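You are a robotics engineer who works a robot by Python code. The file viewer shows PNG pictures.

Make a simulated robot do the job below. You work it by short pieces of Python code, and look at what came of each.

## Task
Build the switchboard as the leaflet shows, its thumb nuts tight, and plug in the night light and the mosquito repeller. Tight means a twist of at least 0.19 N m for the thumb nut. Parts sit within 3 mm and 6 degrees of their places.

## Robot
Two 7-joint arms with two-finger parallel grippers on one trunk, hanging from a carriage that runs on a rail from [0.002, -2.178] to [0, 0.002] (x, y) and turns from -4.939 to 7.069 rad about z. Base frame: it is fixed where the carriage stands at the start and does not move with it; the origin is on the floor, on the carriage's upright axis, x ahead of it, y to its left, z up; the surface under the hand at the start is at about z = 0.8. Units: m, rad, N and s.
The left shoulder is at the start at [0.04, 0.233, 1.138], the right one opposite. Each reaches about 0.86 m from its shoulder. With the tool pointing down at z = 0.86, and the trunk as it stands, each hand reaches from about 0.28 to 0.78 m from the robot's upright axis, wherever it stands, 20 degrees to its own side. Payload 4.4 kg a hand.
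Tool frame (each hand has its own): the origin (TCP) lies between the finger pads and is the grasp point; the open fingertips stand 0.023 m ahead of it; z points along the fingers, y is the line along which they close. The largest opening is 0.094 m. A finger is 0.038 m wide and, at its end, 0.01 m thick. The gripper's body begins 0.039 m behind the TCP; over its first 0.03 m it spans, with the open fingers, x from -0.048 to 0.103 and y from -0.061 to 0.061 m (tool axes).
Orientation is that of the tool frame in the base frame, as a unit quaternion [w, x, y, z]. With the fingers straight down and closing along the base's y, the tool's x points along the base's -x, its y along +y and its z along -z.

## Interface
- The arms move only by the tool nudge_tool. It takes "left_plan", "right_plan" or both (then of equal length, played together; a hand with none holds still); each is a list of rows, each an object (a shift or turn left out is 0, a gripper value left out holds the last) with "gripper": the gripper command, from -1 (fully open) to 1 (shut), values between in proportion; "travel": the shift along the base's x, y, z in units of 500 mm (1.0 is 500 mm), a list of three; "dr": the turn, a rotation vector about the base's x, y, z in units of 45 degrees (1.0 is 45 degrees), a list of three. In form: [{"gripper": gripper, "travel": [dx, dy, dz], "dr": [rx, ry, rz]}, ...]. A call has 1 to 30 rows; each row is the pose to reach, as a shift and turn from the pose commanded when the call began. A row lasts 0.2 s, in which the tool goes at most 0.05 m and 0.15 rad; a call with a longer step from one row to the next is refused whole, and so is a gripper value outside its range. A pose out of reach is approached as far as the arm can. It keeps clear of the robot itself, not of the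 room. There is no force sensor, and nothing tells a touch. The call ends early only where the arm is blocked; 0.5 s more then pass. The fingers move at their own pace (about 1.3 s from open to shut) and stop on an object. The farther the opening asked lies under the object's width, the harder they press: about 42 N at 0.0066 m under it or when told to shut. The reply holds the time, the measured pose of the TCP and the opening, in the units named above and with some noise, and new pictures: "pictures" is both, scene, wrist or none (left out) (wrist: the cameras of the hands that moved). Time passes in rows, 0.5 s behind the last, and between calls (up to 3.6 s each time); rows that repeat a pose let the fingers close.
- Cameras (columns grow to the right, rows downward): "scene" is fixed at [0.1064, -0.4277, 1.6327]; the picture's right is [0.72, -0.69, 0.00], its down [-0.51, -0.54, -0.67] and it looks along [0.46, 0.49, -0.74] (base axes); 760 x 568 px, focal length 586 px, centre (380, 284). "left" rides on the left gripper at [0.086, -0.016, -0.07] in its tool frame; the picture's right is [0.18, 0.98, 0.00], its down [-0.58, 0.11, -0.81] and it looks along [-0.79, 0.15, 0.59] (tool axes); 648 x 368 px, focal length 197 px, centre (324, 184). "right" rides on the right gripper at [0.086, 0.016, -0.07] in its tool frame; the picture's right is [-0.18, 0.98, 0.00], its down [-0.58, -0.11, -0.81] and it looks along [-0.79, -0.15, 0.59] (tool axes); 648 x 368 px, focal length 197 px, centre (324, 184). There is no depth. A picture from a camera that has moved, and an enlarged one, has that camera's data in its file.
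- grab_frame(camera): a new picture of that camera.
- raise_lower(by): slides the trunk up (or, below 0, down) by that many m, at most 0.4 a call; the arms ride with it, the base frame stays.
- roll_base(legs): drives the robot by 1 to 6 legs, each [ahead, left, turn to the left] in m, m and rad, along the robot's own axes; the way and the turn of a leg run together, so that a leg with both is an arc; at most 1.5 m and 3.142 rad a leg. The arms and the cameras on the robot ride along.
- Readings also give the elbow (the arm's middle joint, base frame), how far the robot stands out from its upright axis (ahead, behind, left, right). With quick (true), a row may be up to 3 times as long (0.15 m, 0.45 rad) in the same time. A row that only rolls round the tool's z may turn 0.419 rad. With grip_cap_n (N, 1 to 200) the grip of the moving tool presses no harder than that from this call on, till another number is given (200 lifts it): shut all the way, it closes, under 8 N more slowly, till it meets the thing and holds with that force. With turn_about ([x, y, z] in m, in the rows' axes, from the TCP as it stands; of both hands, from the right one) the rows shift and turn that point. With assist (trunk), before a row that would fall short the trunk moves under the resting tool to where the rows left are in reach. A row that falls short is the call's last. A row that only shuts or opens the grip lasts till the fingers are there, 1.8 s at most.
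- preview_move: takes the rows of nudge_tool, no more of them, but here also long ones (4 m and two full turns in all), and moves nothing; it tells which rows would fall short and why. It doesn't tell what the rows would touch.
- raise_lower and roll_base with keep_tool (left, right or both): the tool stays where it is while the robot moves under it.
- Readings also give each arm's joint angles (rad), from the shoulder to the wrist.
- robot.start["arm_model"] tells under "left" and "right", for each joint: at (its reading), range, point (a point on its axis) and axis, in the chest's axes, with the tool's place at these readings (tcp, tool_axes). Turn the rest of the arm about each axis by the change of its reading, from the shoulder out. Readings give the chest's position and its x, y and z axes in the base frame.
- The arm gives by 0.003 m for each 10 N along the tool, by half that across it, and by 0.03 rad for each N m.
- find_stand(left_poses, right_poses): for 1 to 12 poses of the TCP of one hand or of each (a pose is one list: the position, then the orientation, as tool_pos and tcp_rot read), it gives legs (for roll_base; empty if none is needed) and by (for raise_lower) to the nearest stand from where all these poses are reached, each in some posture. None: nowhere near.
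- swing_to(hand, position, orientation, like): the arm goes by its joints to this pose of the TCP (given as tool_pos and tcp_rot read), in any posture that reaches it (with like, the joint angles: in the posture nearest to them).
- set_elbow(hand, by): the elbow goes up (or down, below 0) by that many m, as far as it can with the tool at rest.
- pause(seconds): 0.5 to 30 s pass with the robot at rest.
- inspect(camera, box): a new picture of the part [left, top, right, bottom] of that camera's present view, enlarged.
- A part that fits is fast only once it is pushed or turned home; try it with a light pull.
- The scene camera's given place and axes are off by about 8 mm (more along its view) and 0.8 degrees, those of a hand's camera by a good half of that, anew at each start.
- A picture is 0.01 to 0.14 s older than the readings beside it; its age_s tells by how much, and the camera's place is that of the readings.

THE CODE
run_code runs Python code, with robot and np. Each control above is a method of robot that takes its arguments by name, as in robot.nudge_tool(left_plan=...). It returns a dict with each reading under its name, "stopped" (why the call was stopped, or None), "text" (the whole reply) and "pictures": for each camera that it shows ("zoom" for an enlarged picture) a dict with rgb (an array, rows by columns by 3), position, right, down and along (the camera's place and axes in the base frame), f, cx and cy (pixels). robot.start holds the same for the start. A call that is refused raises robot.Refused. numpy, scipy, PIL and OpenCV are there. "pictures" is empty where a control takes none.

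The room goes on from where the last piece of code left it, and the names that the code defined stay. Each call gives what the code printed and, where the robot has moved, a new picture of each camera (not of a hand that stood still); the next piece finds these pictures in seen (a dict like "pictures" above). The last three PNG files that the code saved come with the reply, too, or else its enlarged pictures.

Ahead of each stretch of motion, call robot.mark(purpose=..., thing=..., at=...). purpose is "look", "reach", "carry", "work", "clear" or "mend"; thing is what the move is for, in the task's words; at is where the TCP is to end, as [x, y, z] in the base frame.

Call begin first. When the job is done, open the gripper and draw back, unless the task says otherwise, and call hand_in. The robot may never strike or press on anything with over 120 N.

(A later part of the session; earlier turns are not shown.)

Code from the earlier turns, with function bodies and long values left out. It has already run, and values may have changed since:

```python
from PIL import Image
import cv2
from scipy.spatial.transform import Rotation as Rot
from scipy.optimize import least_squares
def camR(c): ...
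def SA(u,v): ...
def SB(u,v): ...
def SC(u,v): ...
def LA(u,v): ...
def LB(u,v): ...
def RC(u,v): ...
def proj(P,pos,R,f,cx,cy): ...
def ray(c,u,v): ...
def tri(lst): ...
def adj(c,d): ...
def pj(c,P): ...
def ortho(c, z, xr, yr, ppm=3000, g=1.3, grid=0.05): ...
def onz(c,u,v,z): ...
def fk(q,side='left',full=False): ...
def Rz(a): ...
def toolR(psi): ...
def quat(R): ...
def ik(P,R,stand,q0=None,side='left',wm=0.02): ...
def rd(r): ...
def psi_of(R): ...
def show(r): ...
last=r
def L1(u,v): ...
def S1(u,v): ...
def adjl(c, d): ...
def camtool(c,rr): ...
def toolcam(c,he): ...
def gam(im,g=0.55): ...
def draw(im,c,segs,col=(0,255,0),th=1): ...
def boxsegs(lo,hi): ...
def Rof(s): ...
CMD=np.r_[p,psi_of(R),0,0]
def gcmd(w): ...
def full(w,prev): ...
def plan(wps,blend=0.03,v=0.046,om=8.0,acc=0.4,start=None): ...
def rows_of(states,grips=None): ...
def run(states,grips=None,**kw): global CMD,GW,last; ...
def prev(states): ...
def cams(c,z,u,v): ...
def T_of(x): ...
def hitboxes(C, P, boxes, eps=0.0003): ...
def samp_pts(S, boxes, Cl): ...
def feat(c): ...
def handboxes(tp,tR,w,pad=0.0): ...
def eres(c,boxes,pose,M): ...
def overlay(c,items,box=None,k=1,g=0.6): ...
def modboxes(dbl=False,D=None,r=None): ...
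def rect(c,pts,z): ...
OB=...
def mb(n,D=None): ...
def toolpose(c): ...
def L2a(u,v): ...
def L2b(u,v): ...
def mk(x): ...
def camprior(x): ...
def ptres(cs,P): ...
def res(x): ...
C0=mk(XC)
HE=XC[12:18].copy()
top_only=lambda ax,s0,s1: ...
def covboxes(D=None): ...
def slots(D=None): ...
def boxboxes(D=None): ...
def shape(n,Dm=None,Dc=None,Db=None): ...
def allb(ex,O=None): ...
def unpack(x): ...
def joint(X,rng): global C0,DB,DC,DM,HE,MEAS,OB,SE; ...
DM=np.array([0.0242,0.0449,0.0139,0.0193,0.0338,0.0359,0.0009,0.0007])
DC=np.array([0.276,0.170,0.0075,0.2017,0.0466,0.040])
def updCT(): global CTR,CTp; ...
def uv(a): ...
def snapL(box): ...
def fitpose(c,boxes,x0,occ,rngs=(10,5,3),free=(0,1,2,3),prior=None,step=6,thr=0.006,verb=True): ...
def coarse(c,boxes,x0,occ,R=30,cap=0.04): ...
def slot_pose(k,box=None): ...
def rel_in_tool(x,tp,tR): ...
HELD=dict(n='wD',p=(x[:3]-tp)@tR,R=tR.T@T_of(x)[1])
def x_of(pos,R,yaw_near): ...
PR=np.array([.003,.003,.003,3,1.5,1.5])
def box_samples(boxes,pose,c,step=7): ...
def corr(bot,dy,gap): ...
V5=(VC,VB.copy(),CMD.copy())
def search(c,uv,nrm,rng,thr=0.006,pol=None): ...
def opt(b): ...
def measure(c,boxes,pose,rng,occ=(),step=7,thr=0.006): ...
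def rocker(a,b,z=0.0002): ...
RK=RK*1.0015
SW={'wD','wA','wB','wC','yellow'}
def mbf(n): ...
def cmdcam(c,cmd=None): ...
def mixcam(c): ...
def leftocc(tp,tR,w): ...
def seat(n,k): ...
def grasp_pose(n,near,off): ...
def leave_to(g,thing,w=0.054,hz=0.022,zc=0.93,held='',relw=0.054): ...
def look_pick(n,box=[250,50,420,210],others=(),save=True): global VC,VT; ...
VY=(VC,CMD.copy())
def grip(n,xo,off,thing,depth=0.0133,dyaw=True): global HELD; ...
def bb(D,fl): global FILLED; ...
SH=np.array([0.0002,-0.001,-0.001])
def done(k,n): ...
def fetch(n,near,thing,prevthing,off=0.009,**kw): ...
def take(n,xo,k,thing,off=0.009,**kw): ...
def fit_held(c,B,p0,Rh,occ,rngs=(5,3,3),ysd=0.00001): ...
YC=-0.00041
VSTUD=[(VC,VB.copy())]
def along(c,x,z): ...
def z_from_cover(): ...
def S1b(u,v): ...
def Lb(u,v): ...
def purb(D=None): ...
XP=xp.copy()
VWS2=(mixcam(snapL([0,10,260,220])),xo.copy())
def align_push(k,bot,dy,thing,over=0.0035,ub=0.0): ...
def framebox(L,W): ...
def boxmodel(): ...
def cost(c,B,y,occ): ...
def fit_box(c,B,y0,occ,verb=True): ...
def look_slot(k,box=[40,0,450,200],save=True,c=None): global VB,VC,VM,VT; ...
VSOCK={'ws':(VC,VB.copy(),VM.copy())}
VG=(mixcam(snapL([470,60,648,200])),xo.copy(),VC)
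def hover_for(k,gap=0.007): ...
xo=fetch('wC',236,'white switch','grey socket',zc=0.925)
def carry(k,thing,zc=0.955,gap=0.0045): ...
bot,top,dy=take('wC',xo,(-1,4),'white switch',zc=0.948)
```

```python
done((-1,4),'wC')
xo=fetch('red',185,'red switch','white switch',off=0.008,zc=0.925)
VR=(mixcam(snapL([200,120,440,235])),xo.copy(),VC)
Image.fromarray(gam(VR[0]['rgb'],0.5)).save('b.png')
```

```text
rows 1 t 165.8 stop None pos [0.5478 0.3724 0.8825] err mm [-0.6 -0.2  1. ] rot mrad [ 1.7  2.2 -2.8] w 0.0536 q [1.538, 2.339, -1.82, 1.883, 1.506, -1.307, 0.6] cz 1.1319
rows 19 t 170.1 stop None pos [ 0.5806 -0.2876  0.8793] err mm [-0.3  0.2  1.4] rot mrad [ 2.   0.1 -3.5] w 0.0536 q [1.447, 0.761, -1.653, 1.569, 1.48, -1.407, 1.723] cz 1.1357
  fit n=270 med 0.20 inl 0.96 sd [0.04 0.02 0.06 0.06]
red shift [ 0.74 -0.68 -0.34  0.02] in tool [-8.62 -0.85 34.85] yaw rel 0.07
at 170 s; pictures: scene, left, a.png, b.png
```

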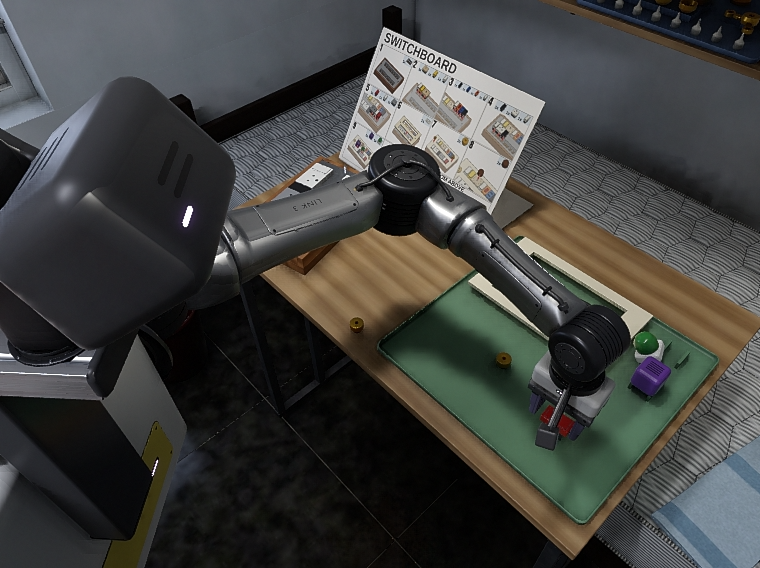

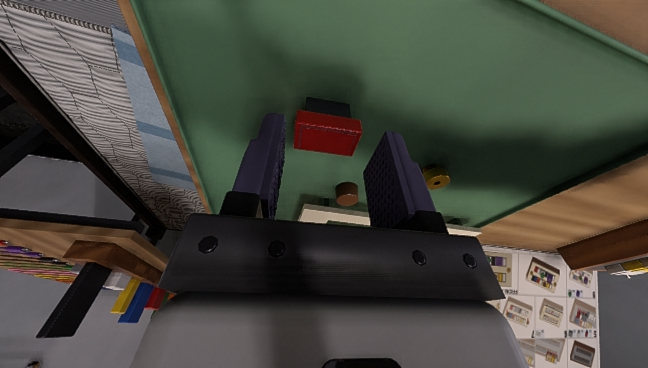

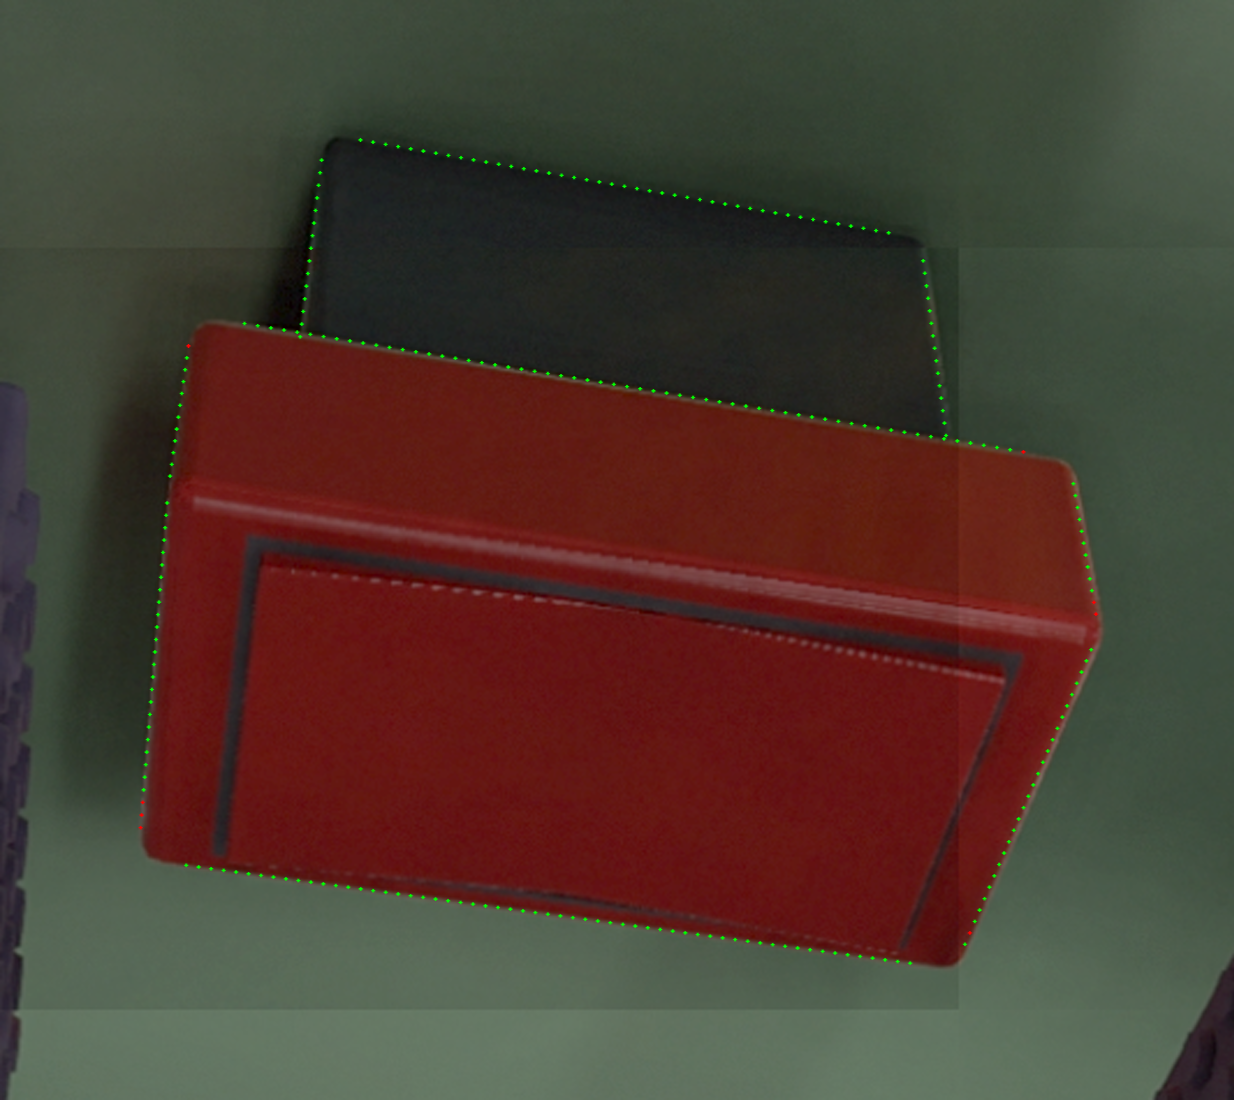

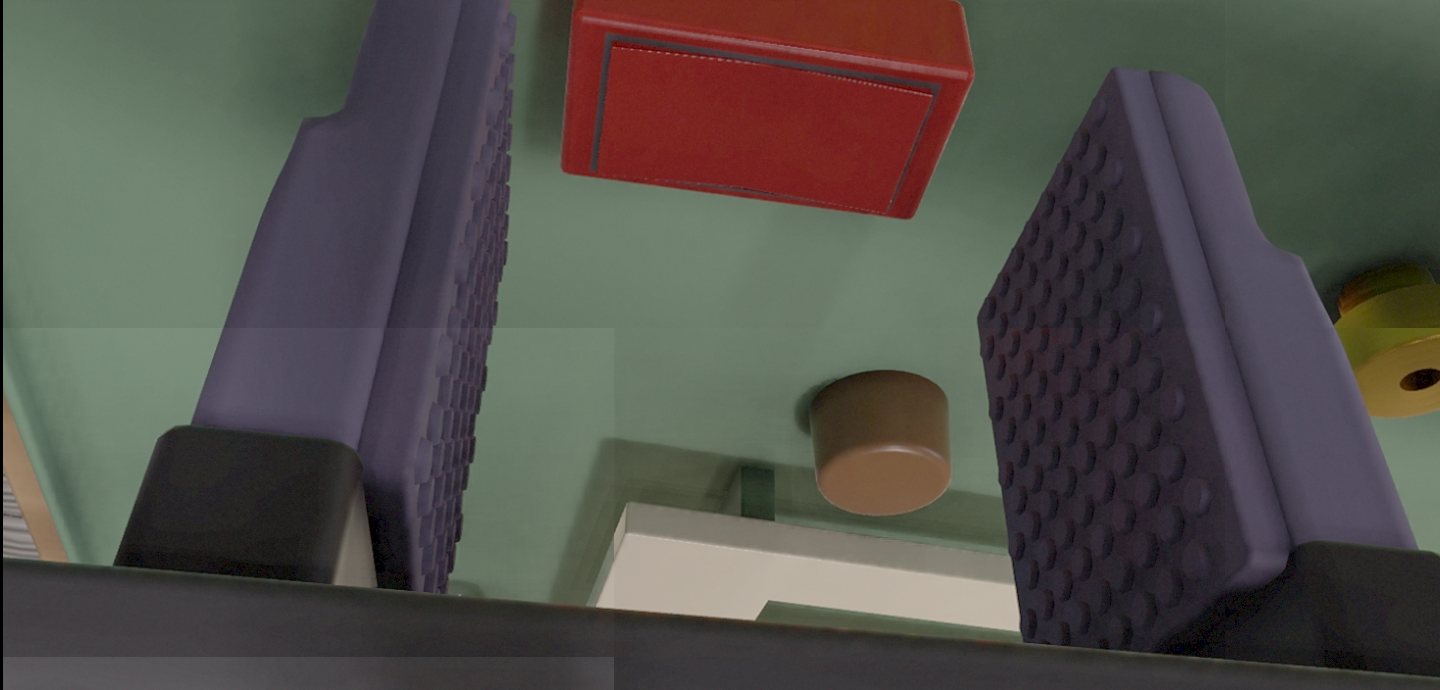

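```python
def mbf(n):
    if n=='red':
        b=rocker(*RK);o=dict(b[3]);o['pol']=0;o['w']=1.5;return mb(n)+[(b[0],b[1],b[2],o)]
    return mb(n)+([rocker(*RK)] if n in SW else [])
x2=look_pick('red',save=False)
bot,top,dy=take('red',(xo+x2)/2,(-1,5),'red switch',off=0.008,zc=0.948)
```

```text
fit n=419 med 0.33 inl 0.90 sd [0.04 0.02 0.05 0.05]
red shift [ 0.8  -0.66 -0.38 -0.01] in tool [-8.68 -0.83 34.9 ] yaw rel 0.05
rows 5 t 172.5 stop None pos [ 0.5818 -0.2877  0.8568] err mm [0.2 0.3 0.5] rot mrad [ 2.   0.1 -4.5] w 0.0438 q [1.41, 0.752, -1.656, 1.545, 1.456, -1.375, 1.714] cz 1.1357
rows 21 t 177.0 stop None pos [0.5259 0.366  0.9046] err mm [ 1.  -0.5 -0.6] rot mrad [-4.2  1.5 -6.4] w 0.0438 q [1.553, 2.41, -1.77, 1.974, 1.503, -1.372, 0.609] cz 1.1354
  held n=390 med 0.29 inl 0.86
  box scores [(272, np.float64(0.8521)), (272, np.float64(0.8521)), (272, np.float64(0.8521))]
box [  0.6272   0.3498   0.8521 193.5806  -0.092    0.0418] moved [-0.06  0.3   0.59  0.12]
held in tool [-7.74 -0.41 13.09] was [-8.   -0.41 13.3 ]
bottom off mm [0.26 0.36 4.07] top off [ 0.26  0.28 39.97] yaw off -0.51
at 177 s; pictures: scene, left, a.png
```

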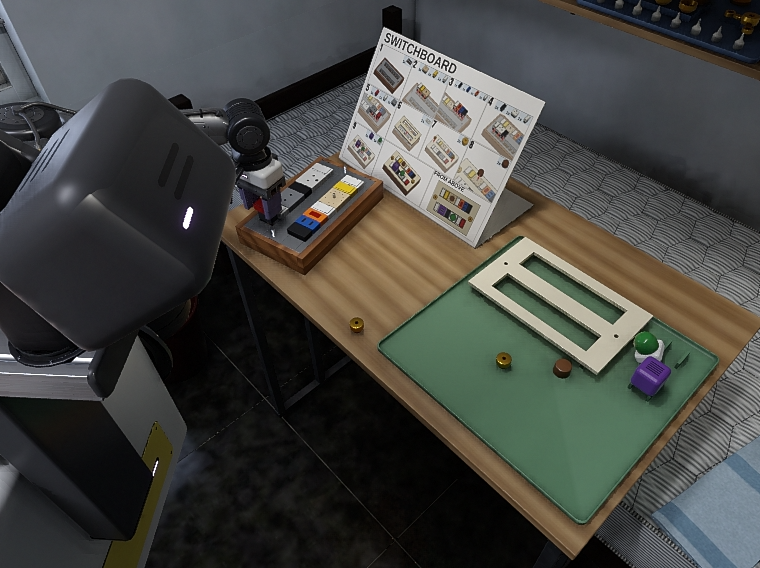

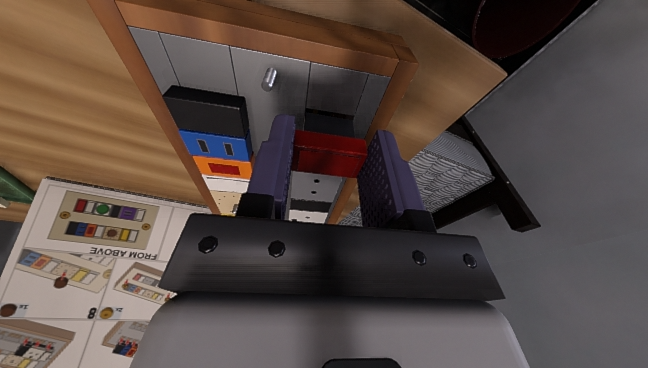

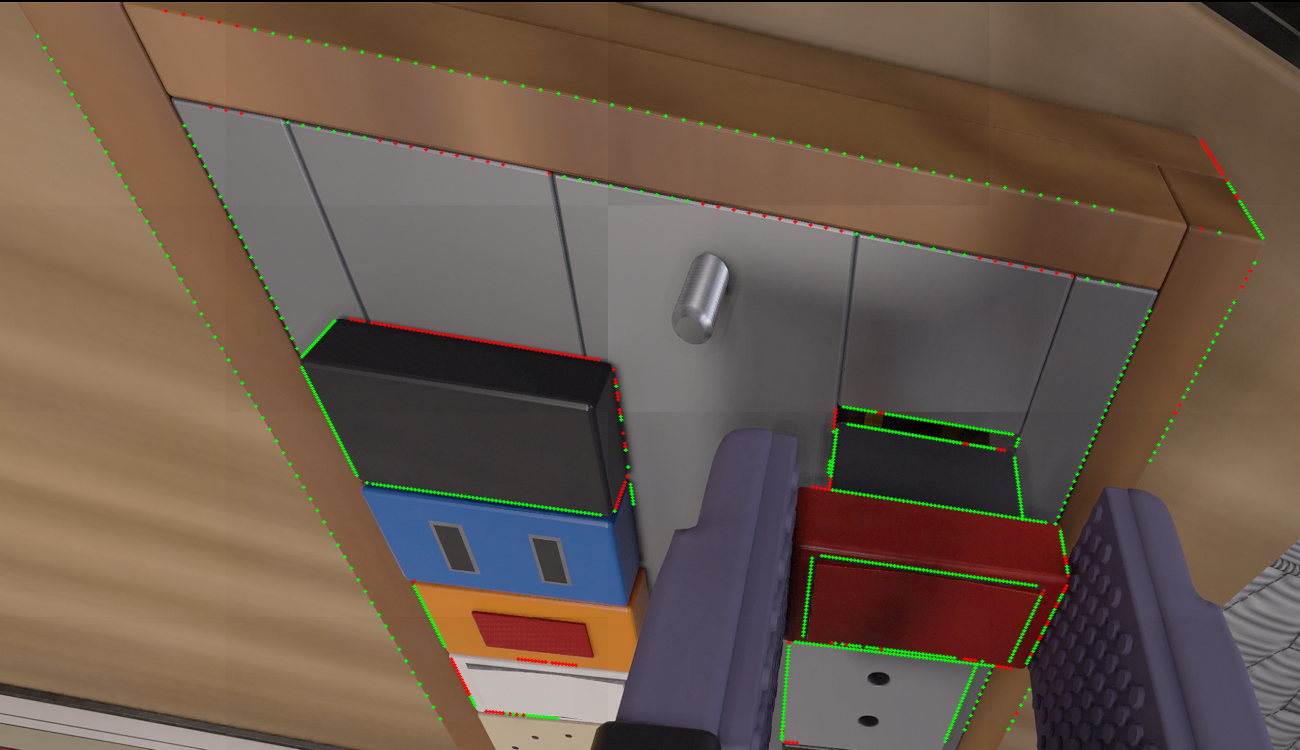

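```python
VSTUD.append((VC,VB.copy()))
k=(-1,5);over=0.0035
h=full(corr(bot*[0.6,0.7,1],dy*0.8,bot[2]-0.0008),CMD);z=CMD[2]-bot[2]-0.022-over
robot.mark(purpose='work',thing='red switch',at=[float(h[0]),float(h[1]),float(z+over)])
st=[h]+plan([[h[0],h[1],z]],v=0.007,acc=0.6,start=h)
st+=[st[-1],st[-1]]+plan([[h[0],h[1],z+over+0.0025]],v=0.006,acc=1,start=st[-1])
run(st);bot,top,dy=look_slot(k);VSTUD.append((VC,VB.copy()))
```

```text
rows 12 t 179.6 stop None pos [0.5258 0.3665 0.8793] err mm [ 0.8 -0.3 -2.4] rot mrad [-2.  -0.2 -5.5] w 0.0438 q [1.574, 2.398, -1.841, 1.957, 1.466, -1.323, 0.621] cz 1.1336
  held n=323 med 0.61 inl 0.67
  box scores [(224, np.float64(0.8548)), (182, np.float64(0.8548)), (137, np.float64(0.855))]
box [  0.6267   0.3496   0.8548 193.4884  -0.08     0.0457] moved [-0.51  0.16  3.27  0.02]
held in tool [-7.79 -0.41 13.11] was [-8.   -0.41 13.3 ]
bottom off mm [ -0.5    0.06 -22.2 ] top off [-0.42  0.02 13.7 ] yaw off 0.06
at 180 s; pictures: scene, left, a.png
```

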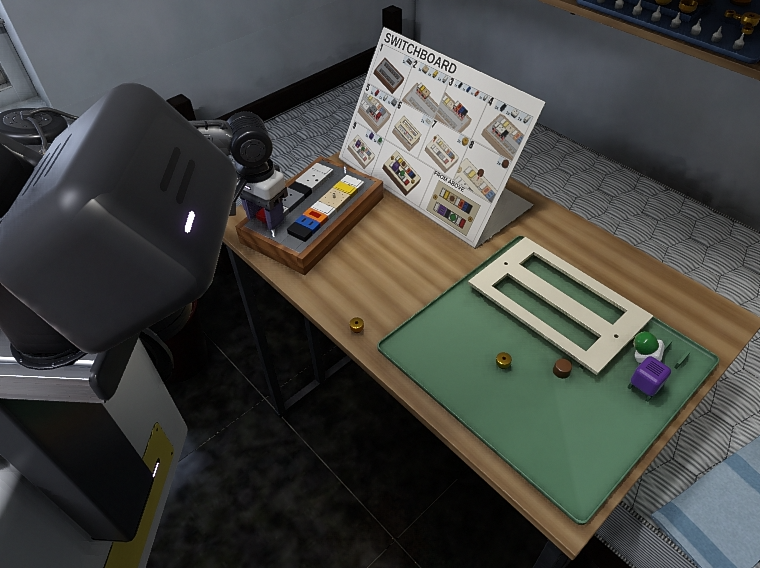

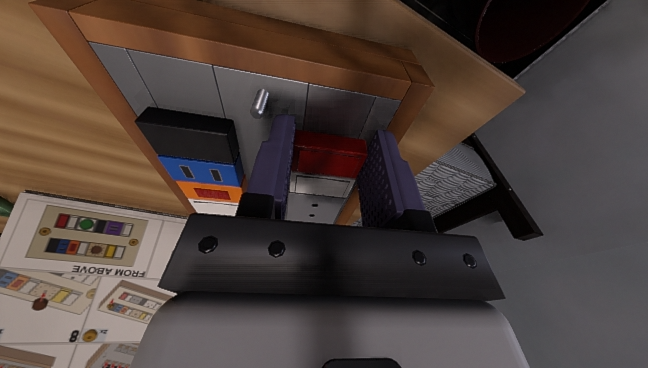

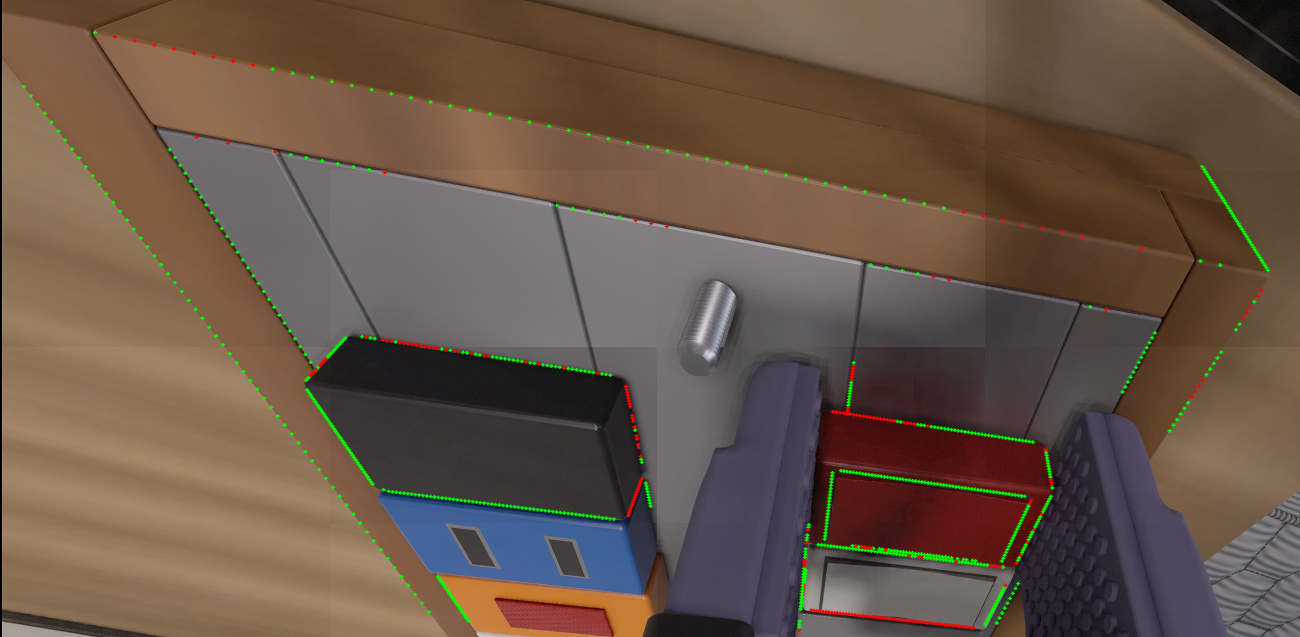

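```python
done((-1,5),'red');OB['box'][:4]=[0.6272,0.3497,0.8515,193.54]
# localise stored hand views on their modules / the repeller
def shifted(c,d):
    c=dict(c);c['position']=c['position']+d;return c
def loc_on_purple(c):
    x,M=fitpose(c,purb(),coarse(c,purb(),XP,[]),[],rngs=(6,4,3),free=range(3));print((x-XP)[:3]*1e3);return shifted(c,XP[:3]-x[:3])
LVW={'S1':C0['S1'],'R':C0['R'],'L':C0['L'],'L2':C0['L2'],'Y':loc_on_purple(VY[0]),'W':loc_on_purple(VWS2[0]),'G':loc_on_purple(VG[0])}
ctr=np.array([0.805,-0.305,0.835]);tiles=[];CR={}
def vcam(c,ctr,half=0.045,N=520):
    d=ctr-c['position'];L=np.linalg.norm(d);d/=L;r=np.cross(d,[0,0,1]);r/=np.linalg.norm(r);dn=np.cross(d,r)
    f=N/2/(half/L);U,V=np.meshgrid(np.arange(N)+0.5,np.arange(N)+0.5);P=c['position']+(d+((U-N/2)/f)[...,None]*r+((V-N/2)/f)[...,None]*dn)*L
    uv_=pj(c,P).astype(np.float32)-0.5
    return dict(rgb=cv2.remap(c['rgb'],uv_[...,0],uv_[...,1],cv2.INTER_CUBIC),position=c['position'],right=r,down=dn,along=d,f=f,cx=N/2,cy=N/2)
for k,c in LVW.items():
    CR[k]=vcam(c,ctr);im=gam(CR[k]['rgb'],0.55);cv2.putText(im,k,(5,20),0,0.7,(255,255,0),2);tiles.append(im)
Image.fromarray(np.vstack([np.hstack(tiles[:3]),np.hstack(tiles[4:7])])).save('a.png')
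```

```text
fit n=193 med 0.53 inl 0.77 sd [0.19 0.13 0.09]
[ 1.2581 -1.2321 -1.5605]
  fit n=334 med 0.32 inl 0.76 sd [0.02 0.02 0.03]
[ 1.6528 -1.9815 -1.8809]
  fit n=312 med 0.29 inl 0.87 sd [0.06 0.02 0.04]
[ 0.8046 -0.5324 -0.4004]
at 180 s; pictures: a.png
```

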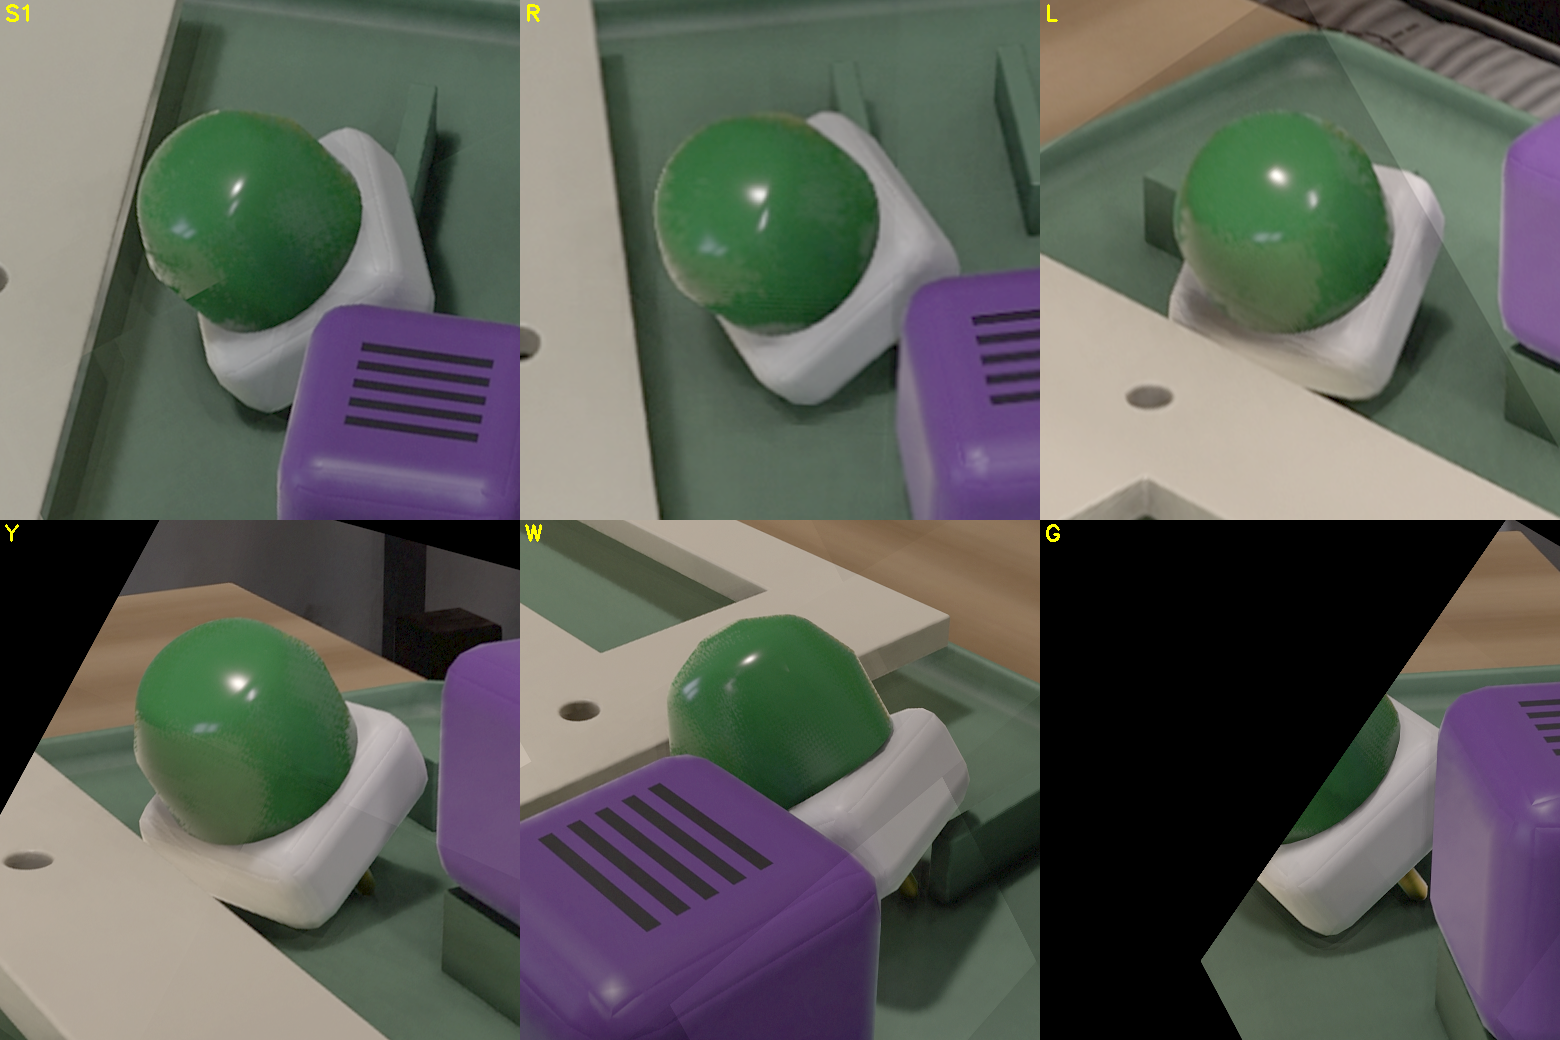

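```python
offs={'S1':(0,0),'R':(520,0),'L':(1040,0),'Y':(0,520),'W':(520,520),'G':(1040,520)}
BP={'S1':[(335,131),(365,133),(392,155),(412,215),(427,275),(434,305),(200,320),(205,355),(220,385),(248,406),(275,411)],
'R':[(815,114),(835,112),(860,130),(900,185),(940,240),(958,265),(725,322),(750,360),(785,398),(808,405),(840,385),(880,355)],
'L':[(1385,167),(1420,172),(1437,195),(1444,222),(1425,285),(1400,350),(1380,390),(1355,399),(1172,295),(1170,318),(1180,270)],
'Y':[(360,702),(395,714),(418,745),(427,775),(400,820),(360,880),(325,922),(303,928),(260,917),(141,825),(148,802),(145,845)],
'W':[(900,712),(922,708),(945,728),(965,765),(968,785),(940,828),(910,872),(885,895)],
'G':[(1400,705),(1430,725),(1430,835),(1390,880),(1350,925),(1330,935),(1305,922),(1275,895)]}
DPt={'S1':[(138,210),(150,160),(180,122),(225,110),(280,115),(318,138),(145,250),(170,285),(200,313)],
'R':[(654,210),(665,165),(700,128),(750,114),(790,116),(665,265),(690,297),(720,320)],
'L':[(1175,225),(1185,180),(1215,135),(1270,112),(1320,120),(1360,150),(1380,185)],
'Y':[(135,720),(143,675),(175,635),(230,617),(280,627),(320,655),(345,700),(140,770),(155,800)],
'W':[(668,700),(685,660),(730,625),(780,615),(820,628),(855,655),(880,705),(672,745)]}
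def rays(D): 
    O=[];d=[]
    for k,l in D.items():
        for u,v in l: O.append(CR[k]['position']);d.append(ray(CR[k],u-offs[k][0],v-offs[k][1]))
    return np.array(O),np.array(d)
Ob,db=rays(BP);Od,dd=rays(DPt);tt=np.linspace(-0.05,0.05,501)
def raypts(O,d,pos,R): 
    t0=((pos-O)*d).sum(1);return ((O[:,None]+d[:,None]*(t0[:,None]+tt)[...,None])-pos)@R
def sd_base(P,a,b,h,r):
    q=np.abs(P-[0,0,h/2])-(np.array([a,b,h])/2-r);return np.linalg.norm(np.maximum(q,0),axis=-1)+np.minimum(q.max(-1),0)-r
def sd_dome(P,h,Rr,H,r):
    q=np.stack([np.hypot(P[...,0],P[...,1])-(Rr-r),P[...,2]-(H-r)],-1);s=np.linalg.norm(np.maximum(q,0),axis=-1)+np.minimum(q.max(-1),0)-r
    return np.maximum(s,h/2-P[...,2])
def lres(p):
    pos,R=p[:3]*1e-3,Rot.from_rotvec(p[3:6]).as_matrix();a,b,h,r,Rr,H,rd_=p[6:]*1e-3
    return np.r_[sd_base(raypts(Ob,db,pos,R),a,b,h,r).min(1),sd_dome(raypts(Od,dd,pos,R),h,Rr,H,rd_).min(1)]*1e3
best=None
for yaw in(20,35,-30):
    R0=Rot.from_rotvec(np.radians([-25,0,0]))*Rot.from_euler('z',yaw,degrees=True)
    s=least_squares(lres,np.r_[805,-315,820,R0.as_rotvec(),40,40,17,4,17,40,13],loss='soft_l1',f_scale=0.3)
    if best is None or s.cost<best.cost:best=s
p=best.x;print(p,np.sqrt(np.mean(best.fun**2)));LP,LR,LD=p[:3]*1e-3,Rot.from_rotvec(p[3:6]).as_matrix(),p[6:]*1e-3
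print(LR,'tilt',np.degrees(np.arccos(LR[2,2])))
pin=tri([(CR[k],u-offs[k][0],v-offs[k][1]) for k,(u,v) in{'G':(1425,897),'Y':(372,893),'W':(913,895)}.items()]);print('pin tip',pin,(pin-LP)@LR*1e3)
g=np.stack(np.meshgrid(*[np.linspace(-0.03,0.03,81)]*2,np.linspace(0,0.05,61),indexing='ij'),-1).reshape(-1,3)
LPTS=g[np.minimum(sd_base(g,*LD[:4]),sd_dome(g,LD[2],*LD[4:]))<0];W_=LPTS@LR.T+LP;print(W_.min(0),W_.max(0))
m=(W_[:,2]>0.8245)&(W_[:,2]<0.8325);print('max y at cover level',W_[m,1].max(),'cover edge',-0.1407-0.138)
```

```text
[ 811.8462 -317.2556  820.5432   -0.3777   -0.5131   -1.1874   39.2859   39.3135   18.9911    5.0608   17.9202   47.7401   18.2702] 0.39736477905841494
[[ 0.2826  0.9424 -0.179 ]
 [-0.7762  0.3343  0.5346]
 [ 0.5636 -0.0121  0.8259]] tilt 34.31528579526506
pin tip [ 0.8125 -0.329   0.8097] [  3.137   -3.1355 -15.3681]
[ 0.7865 -0.3357  0.8113] [ 0.8338 -0.2836  0.8629]
max y at cover level -0.28838203253423905 cover edge -0.2787
at 180 s; pictures: none, as the robot has not moved
```

```python
# solids of revolution: cyl=(r,z0,z1,rr,kind) kind: 's' solid, 'h' hole rim (circle at z1), optional centre (cx,cy)
def cyl_pts(S,cyls,Cl):
    i=S[:,0].astype(int);ty=S[:,1];t=S[:,2];A=np.array([list(c[:4])+list(c[5] if len(c)>5 else (0,0)) for c in cyls],float)[i];r,z0,z1,rr=A[:,:4].T;o=np.c_[A[:,4:],np.zeros(len(A))]
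    Cq=Cl-o;pc=np.arctan2(Cq[:,1],Cq[:,0]);dh=np.hypot(Cq[:,0],Cq[:,1]);side=abs(ty)==2
    ph=np.where(side,pc+np.sign(ty)*np.arccos(np.clip(r/dh,-1,1)),t);rad=np.stack([np.cos(ph),np.sin(ph),0*ph],1)
    z=np.where(side,z0+rr+(z1-z0-2*rr)*t,np.where(ty==-1,z0+rr,z1-rr));p=o+rad*(r-rr)[:,None]+np.outer(z,[0,0,1])
    e=np.where(side[:,None],[[0,0,1.]],np.stack([-np.sin(ph),np.cos(ph),0*ph],1));nn=rad+np.outer(np.where(side,0,np.where(ty==-1,-1,1)),[0,0,1])
    m=np.cross(e,p-Cl);m/=np.linalg.norm(m,axis=1)[:,None];m*=np.sign((m*nn).sum(1))[:,None]
    m=np.where((ty==3)[:,None],nn/np.sqrt(2),m)
    return p+rr[:,None]*m,e
def cmeasure(c,cyls,pose,rng,occ=(),thr=0.006,n=72):
    pos,R=pose;Cl=(c['position']-pos)@R;S=[]
    for i,cy in enumerate(cyls):
        r,z0,z1,rr,kind=cy[:5];Cq=Cl-np.r_[cy[5] if len(cy)>5 else (0,0),0]
        for ph in np.arange(n)*2*np.pi/n:
            fr=Cq[0]*np.cos(ph)+Cq[1]*np.sin(ph)>r
            if 'h' in kind: S.append((i,0,ph));continue
            if not fr and 't' in kind: S.append((i,1,ph))
            if fr and 'b' in kind: S.append((i,-1,ph))
            if fr and 'i' in kind: S.append((i,3,ph))
        if 's' in kind: S+=[(i,sg,t) for sg in(-2,2) for t in np.linspace(0.08,0.92,max(4,int((z1-z0)/0.0008)))]
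    S=np.array(S,float);p,e=cyl_pts(S,cyls,Cl);P=p@R.T+pos;E=e@R.T;vis=~hitboxes(c['position'],P,list(occ))
    d=Cl-p;d/=np.linalg.norm(d,axis=1)[:,None];Q=p[:,None]+d[:,None]*np.arange(0.0015,0.05,0.0005)[None,:,None]
    for cy in cyls:
        if 'h' in cy[4]: continue
        o=cy[5] if len(cy)>5 else (0,0);vis&=~((np.hypot(Q[...,0]-o[0],Q[...,1]-o[1])<cy[0]-0.0004-0.3*cy[3])&(Q[...,2]>cy[1]+0.0004)&(Q[...,2]<cy[2]-0.0004-0.3*cy[3])).any(1)
    S,P,E=S[vis],P[vis],E[vis]
    if not len(S): return None
    u=pj(c,P);t=pj(c,P+1e-4*E)-u;t/=np.linalg.norm(t,axis=1)[:,None];nrm=np.stack([t[:,1],-t[:,0]],1)
    m,ok,g=search(c,u,nrm,rng,thr)
    return dict(S=S[ok],m=m[ok],n=nrm[ok],w=np.clip(g[ok]/0.03,0.3,1),cyl=1) if ok.any() else None
def cres(c,cyls,pose,M):
    if M is None: return np.zeros(0)
    pos,R=pose;p,_=cyl_pts(M['S'],cyls,(c['position']-pos)@R);return ((pj(c,p@R.T+pos)-M['m'])*M['n']).sum(1)*M['w']
def coverlay(c,cyls,pose,M,N=500,pad=25):
    pos,R=pose;p,_=cyl_pts(M['S'],cyls,(c['position']-pos)@R);u=pj(c,p@R.T+pos);m=(u.min(0)+u.max(0))/2;h=np.ptp(u,axis=0).max()/2+pad;k=N/2/h
    im=cv2.warpAffine(gam(c['rgb'],0.55),np.array([[k,0,(h-m[0])*k+0.5*k-0.5],[0,k,(h-m[1])*k+0.5*k-0.5]]),(N,N),flags=cv2.INTER_CUBIC)
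    d=abs(((u-M['m'])*M['n']).sum(1))
    for a,e in zip(u,d): cv2.circle(im,tuple(np.int32(((a-m+h)*k-0.5)*16)),18,(0,255,0) if e<1.2 else (255,0,0),-1,cv2.LINE_AA,4)
    return im
def multifit(views,fun,p0,rngs=(10,6,4,3),prior=None,show=None):
    # views: (cam,occ,tag); fun(p,tag)->(cyls,pose); p in mm
    p=np.array(p0,float)
    for rng in rngs:
        Ms=[cmeasure(c,*fun(p,t),rng,o) for c,o,t in views]
        def f(q):
            r=np.concatenate([cres(c,*fun(q,t),M) for (c,o,t),M in zip(views,Ms)]);k=0.2*rng+0.2;r=np.sign(r)*np.sqrt(np.log1p((r/k)**2))*k
            return r if prior is None else np.r_[r,(q-p0)/prior]
        s=least_squares(f,p);p=s.x
    r=np.concatenate([cres(c,*fun(p,t),M) for (c,o,t),M in zip(views,Ms)]);print('  n',len(r),'med %.2f'%np.median(abs(r)),'p',np.round(p,2))
    if show:
        T=[coverlay(c,*fun(p,t),M) for (c,o,t),M in zip(views,Ms) if M is not None][:6]
        while len(T)>3 and len(T)<6:T.append(T[0]*0)
        Image.fromarray(np.hstack(T) if len(T)<=3 else np.vstack([np.hstack(T[:3]),np.hstack(T[3:])])).save(show)
    return p
def studf(p,i): return [(p[2]*1e-3,0,p[3]*1e-3,0.001,'tsb',(p[0]*1e-3,p[1]*1e-3))],T_of(VSTUD[i][1])
ps=multifit([(VSTUD[i][0],[],i) for i in(0,1,2,4,5,6)],studf,[118,0,3,20],show='a.png')
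def holef(p,t): return [(p[0]*1e-3,0,0,0,'h',(sg*p[1]*1e-3,p[2]*1e-3)) for sg in t],T_of(OB0)
OB0=OB['cover'].copy();OB0[:3]-=SH
ph=multifit([(C0['S'],[],(1,)),(C0['R'],[],(-1,)),(C0['R'],[],(1,)),(C0['L2'],[],(-1,)),(C0['S1'],[],(-1,)),(C0['L1'],[],(1,))],holef,[3.8,118,0],show='b.png')
```

```text
n 663 med 0.47 p [118.06   0.1    2.97  17.45]
  n 432 med 0.19 p [  3.79 117.88   0.  ]
at 180 s; pictures: a.png, b.png
```

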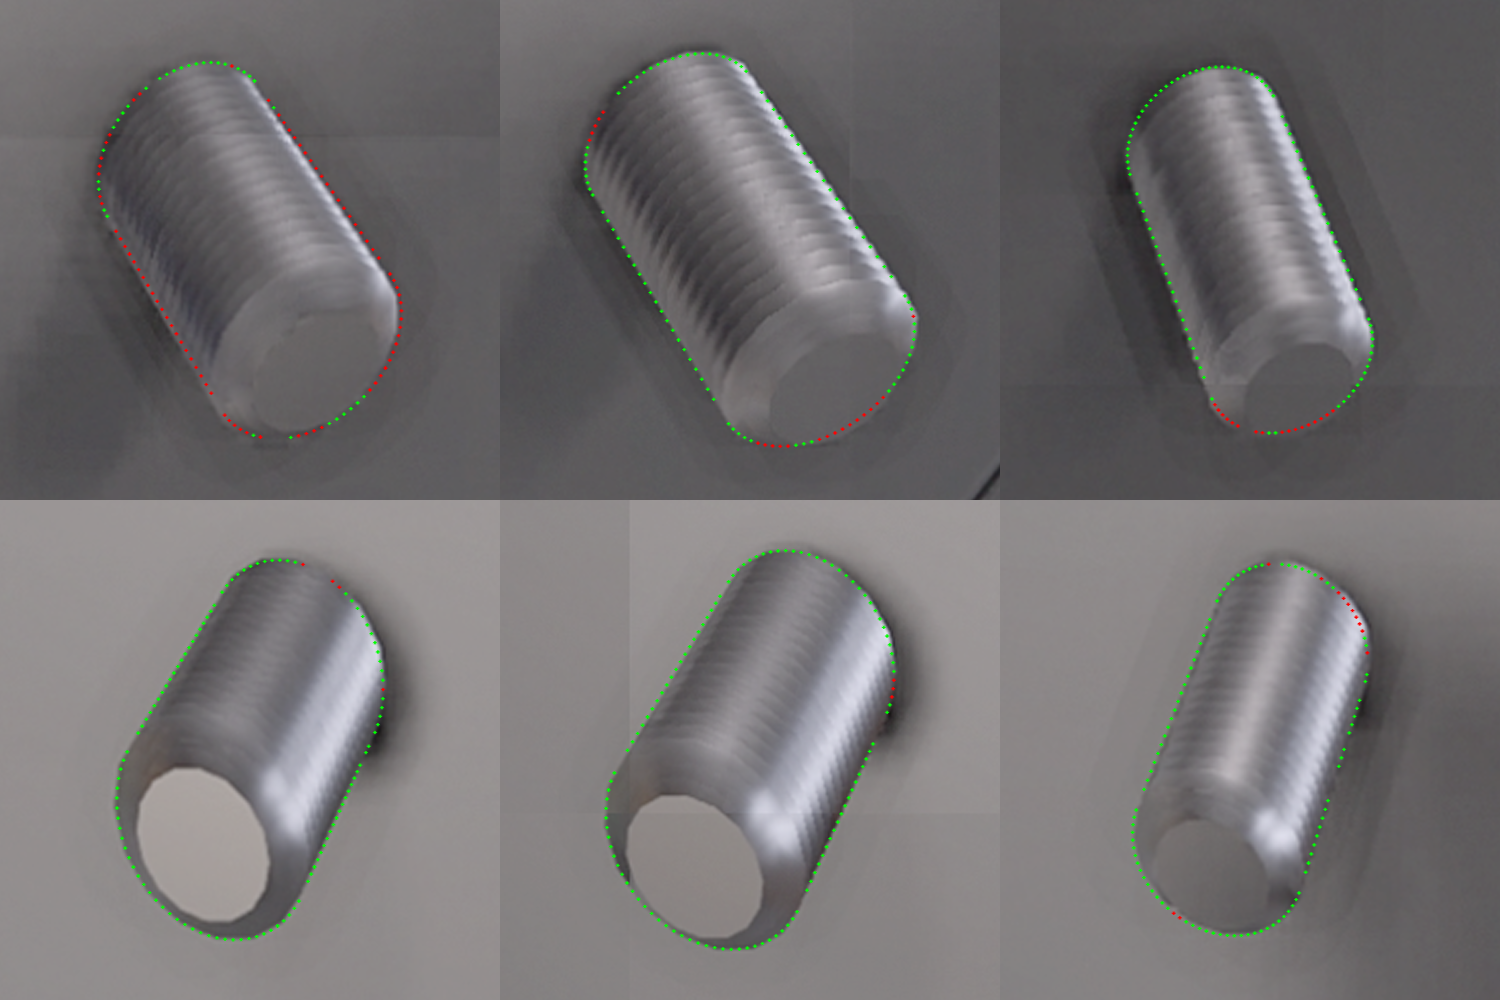

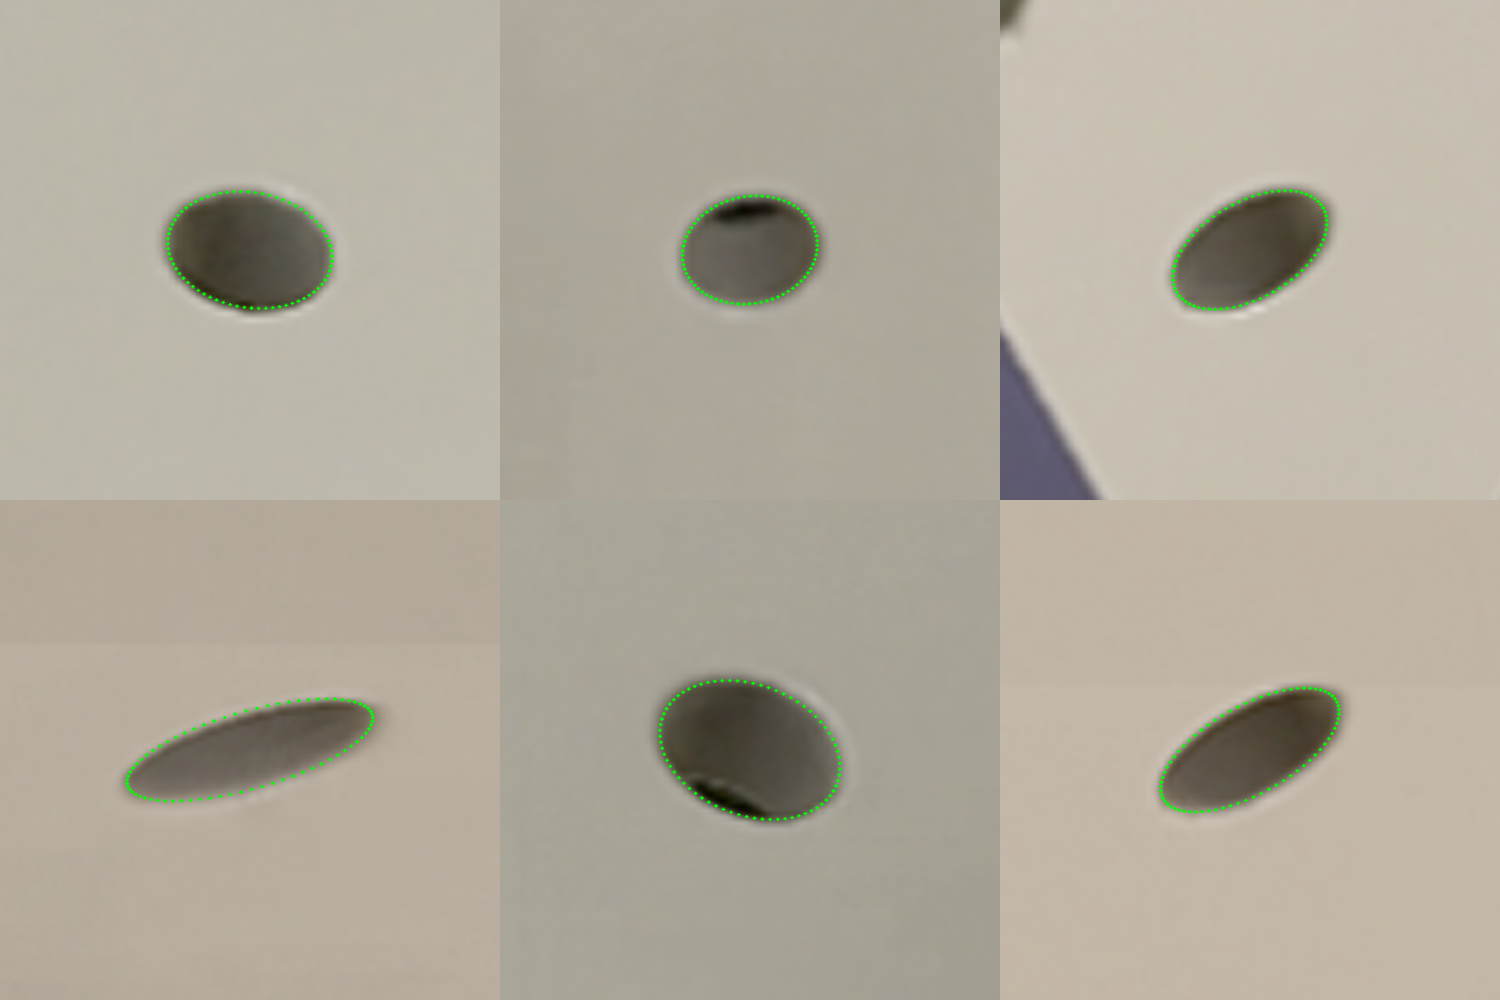

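```python
DC[2]=0.0078
g=np.r_[OB['cover'][:2]+[0.0005,-0.0005],0.8315+0.018,270.1];print(g)
prev(plan([[CMD[0],CMD[1],0.925,CMD[3]],[g[0],g[1],0.925,g[3]],g],blend=[0.025,0.035]))
r=leave_to(g,'cover plate',held='red switch',zc=0.925,relw=0.050,w=0.045,hz=0.02)
def look_cover(x0,box=[0,0,648,240],free=range(4),save='a.png'):
    global VC,VT
    c=mixcam(snapL(box));VC=c;tp,tR=toolpose(c);VT=(tp,tR);o=handboxes(tp,tR,last['left_width'],0.001)
    y,M=fitpose(c,covboxes(),coarse(c,covboxes(),x0,o),o,rngs=(8,5,3),free=free,prior=PR)
    print('cover',y,'in tool',np.round((y[:3]-tp)@tR*1e3,2),'yaw rel %.3f'%((y[3]-psi_of(tR)+90)%180-90))
    if save: Image.fromarray(overlay(c,[(covboxes(),T_of(y),M)],k=None)).save(save)
    return y
xc=look_cover(OB['cover'],free=range(6))
```

```text
[  0.795   -0.1422   0.8495 270.1   ]
every row is in reach
rows 1 t 180.4 stop None pos [0.5252 0.3671 0.8826] err mm [0.2 0.3 0.9] rot mrad [-2.  -0.2 -5.5] w 0.0497 q [1.573, 2.4, -1.834, 1.96, 1.471, -1.328, 0.621] cz 1.134
rows 17 t 184.2 stop None pos [ 0.7956 -0.1448  0.8693] err mm [ 0.6 -2.6 -0.2] rot mrad [1.4 4.2 1.1] w 0.045 q [1.428, 0.892, -1.672, 0.967, 1.621, -1.349, 2.461] cz 1.1433
  fit n=333 med 0.34 inl 0.93 sd [0.01 0.13 0.02 0.01 0.03 0.02]
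cover [ 0.7953 -0.1413  0.8318 90.0589 -0.0777  0.1275] in tool [-0.75 -0.46 37.71] yaw rel -0.129
at 184 s; pictures: scene, left, a.png
```

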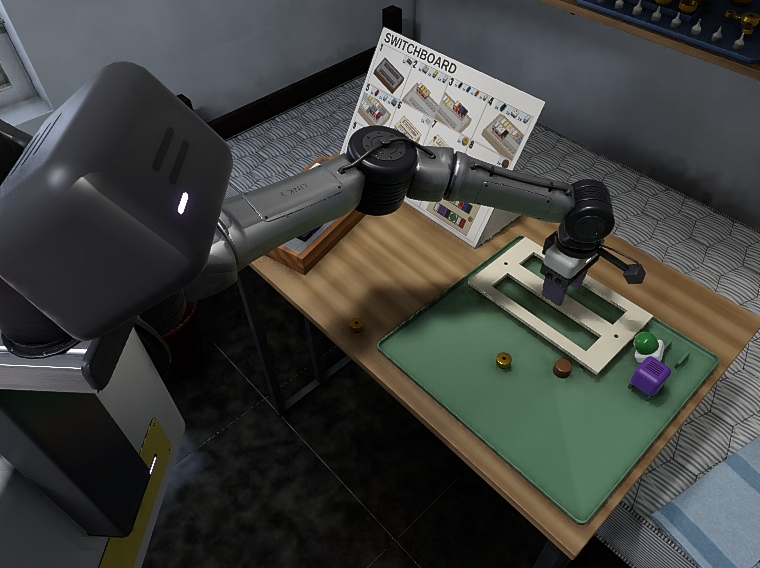

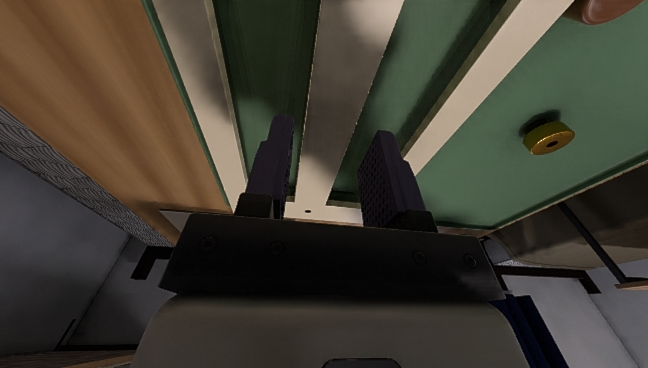

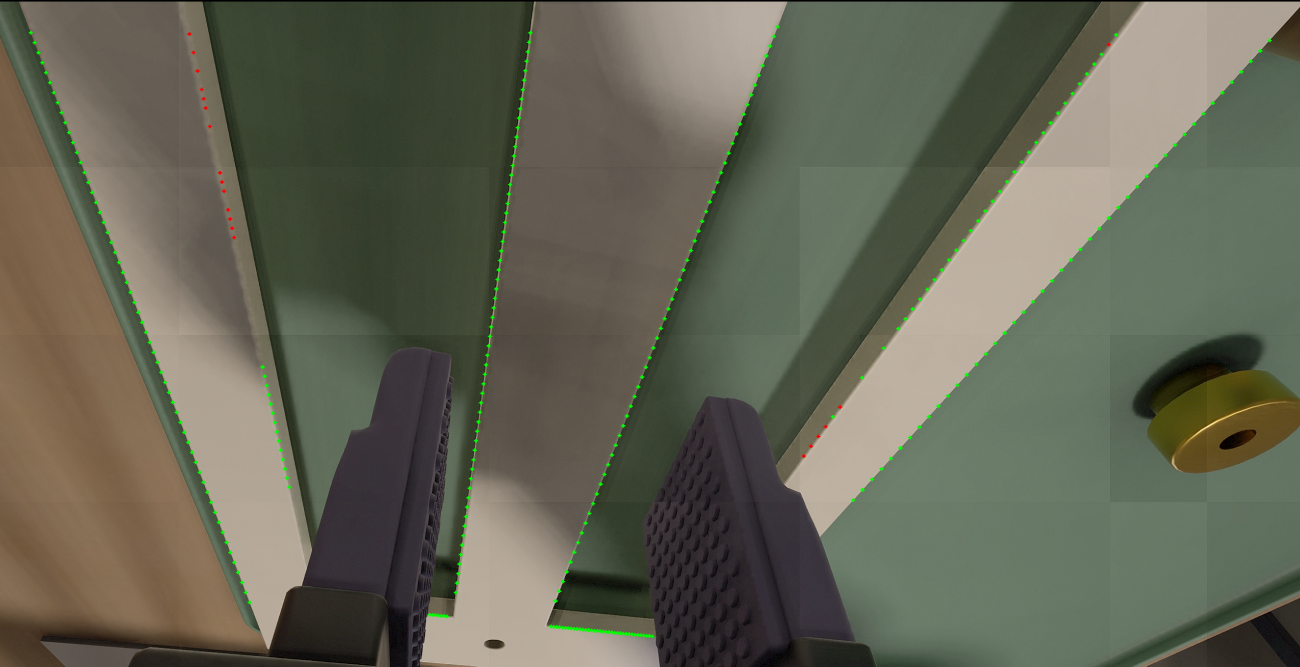

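```python
VCOV=(VC,xc.copy())
tc=toolcam(V5[0],HE);d=ray(tc,250+150/2.2,480+476/2.2);print('fingertip edge',tc['position']+d*(0.019-tc['position'][0])/d[0])
tp,tR=VT;dy=(xc[3]-psi_of(tR)+90)%180-90
g=np.r_[xc[:3]-toolR(CMD[3])@np.array([0,YC,0.0173]),CMD[3]+dy];print(g)
robot.mark(purpose='reach',thing='cover plate',at=[float(a) for a in g[:3]])
st=plan([[g[0],g[1],CMD[2]-0.007,g[3]],g],blend=0.004,v=0.012,acc=0.7)
r=run(st+[st[-1]],{len(st):0.0})
xc=look_cover(xc,free=range(6))
```

```text
fingertip edge [ 0.019  -0.0241  0.0186]
[  0.7949  -0.1413   0.8491 269.9709]
rows 5 t 186.0 stop None pos [ 0.7951 -0.1432  0.8497] err mm [ 0.2 -1.9  0.6] rot mrad [ 0.   2.8 -3.7] w 0.0327 q [1.389, 0.881, -1.665, 0.948, 1.618, -1.316, 2.443] cz 1.1433
  fit n=253 med 0.21 inl 0.94 sd [0.01 3.   0.02 0.01 0.02 0.01]
cover [ 0.7954 -0.1427  0.8321 89.9037 -0.0157  0.1424] in tool [ 1.4  -0.58 17.01] yaw rel 0.137
at 186 s; pictures: scene, left, a.png
```

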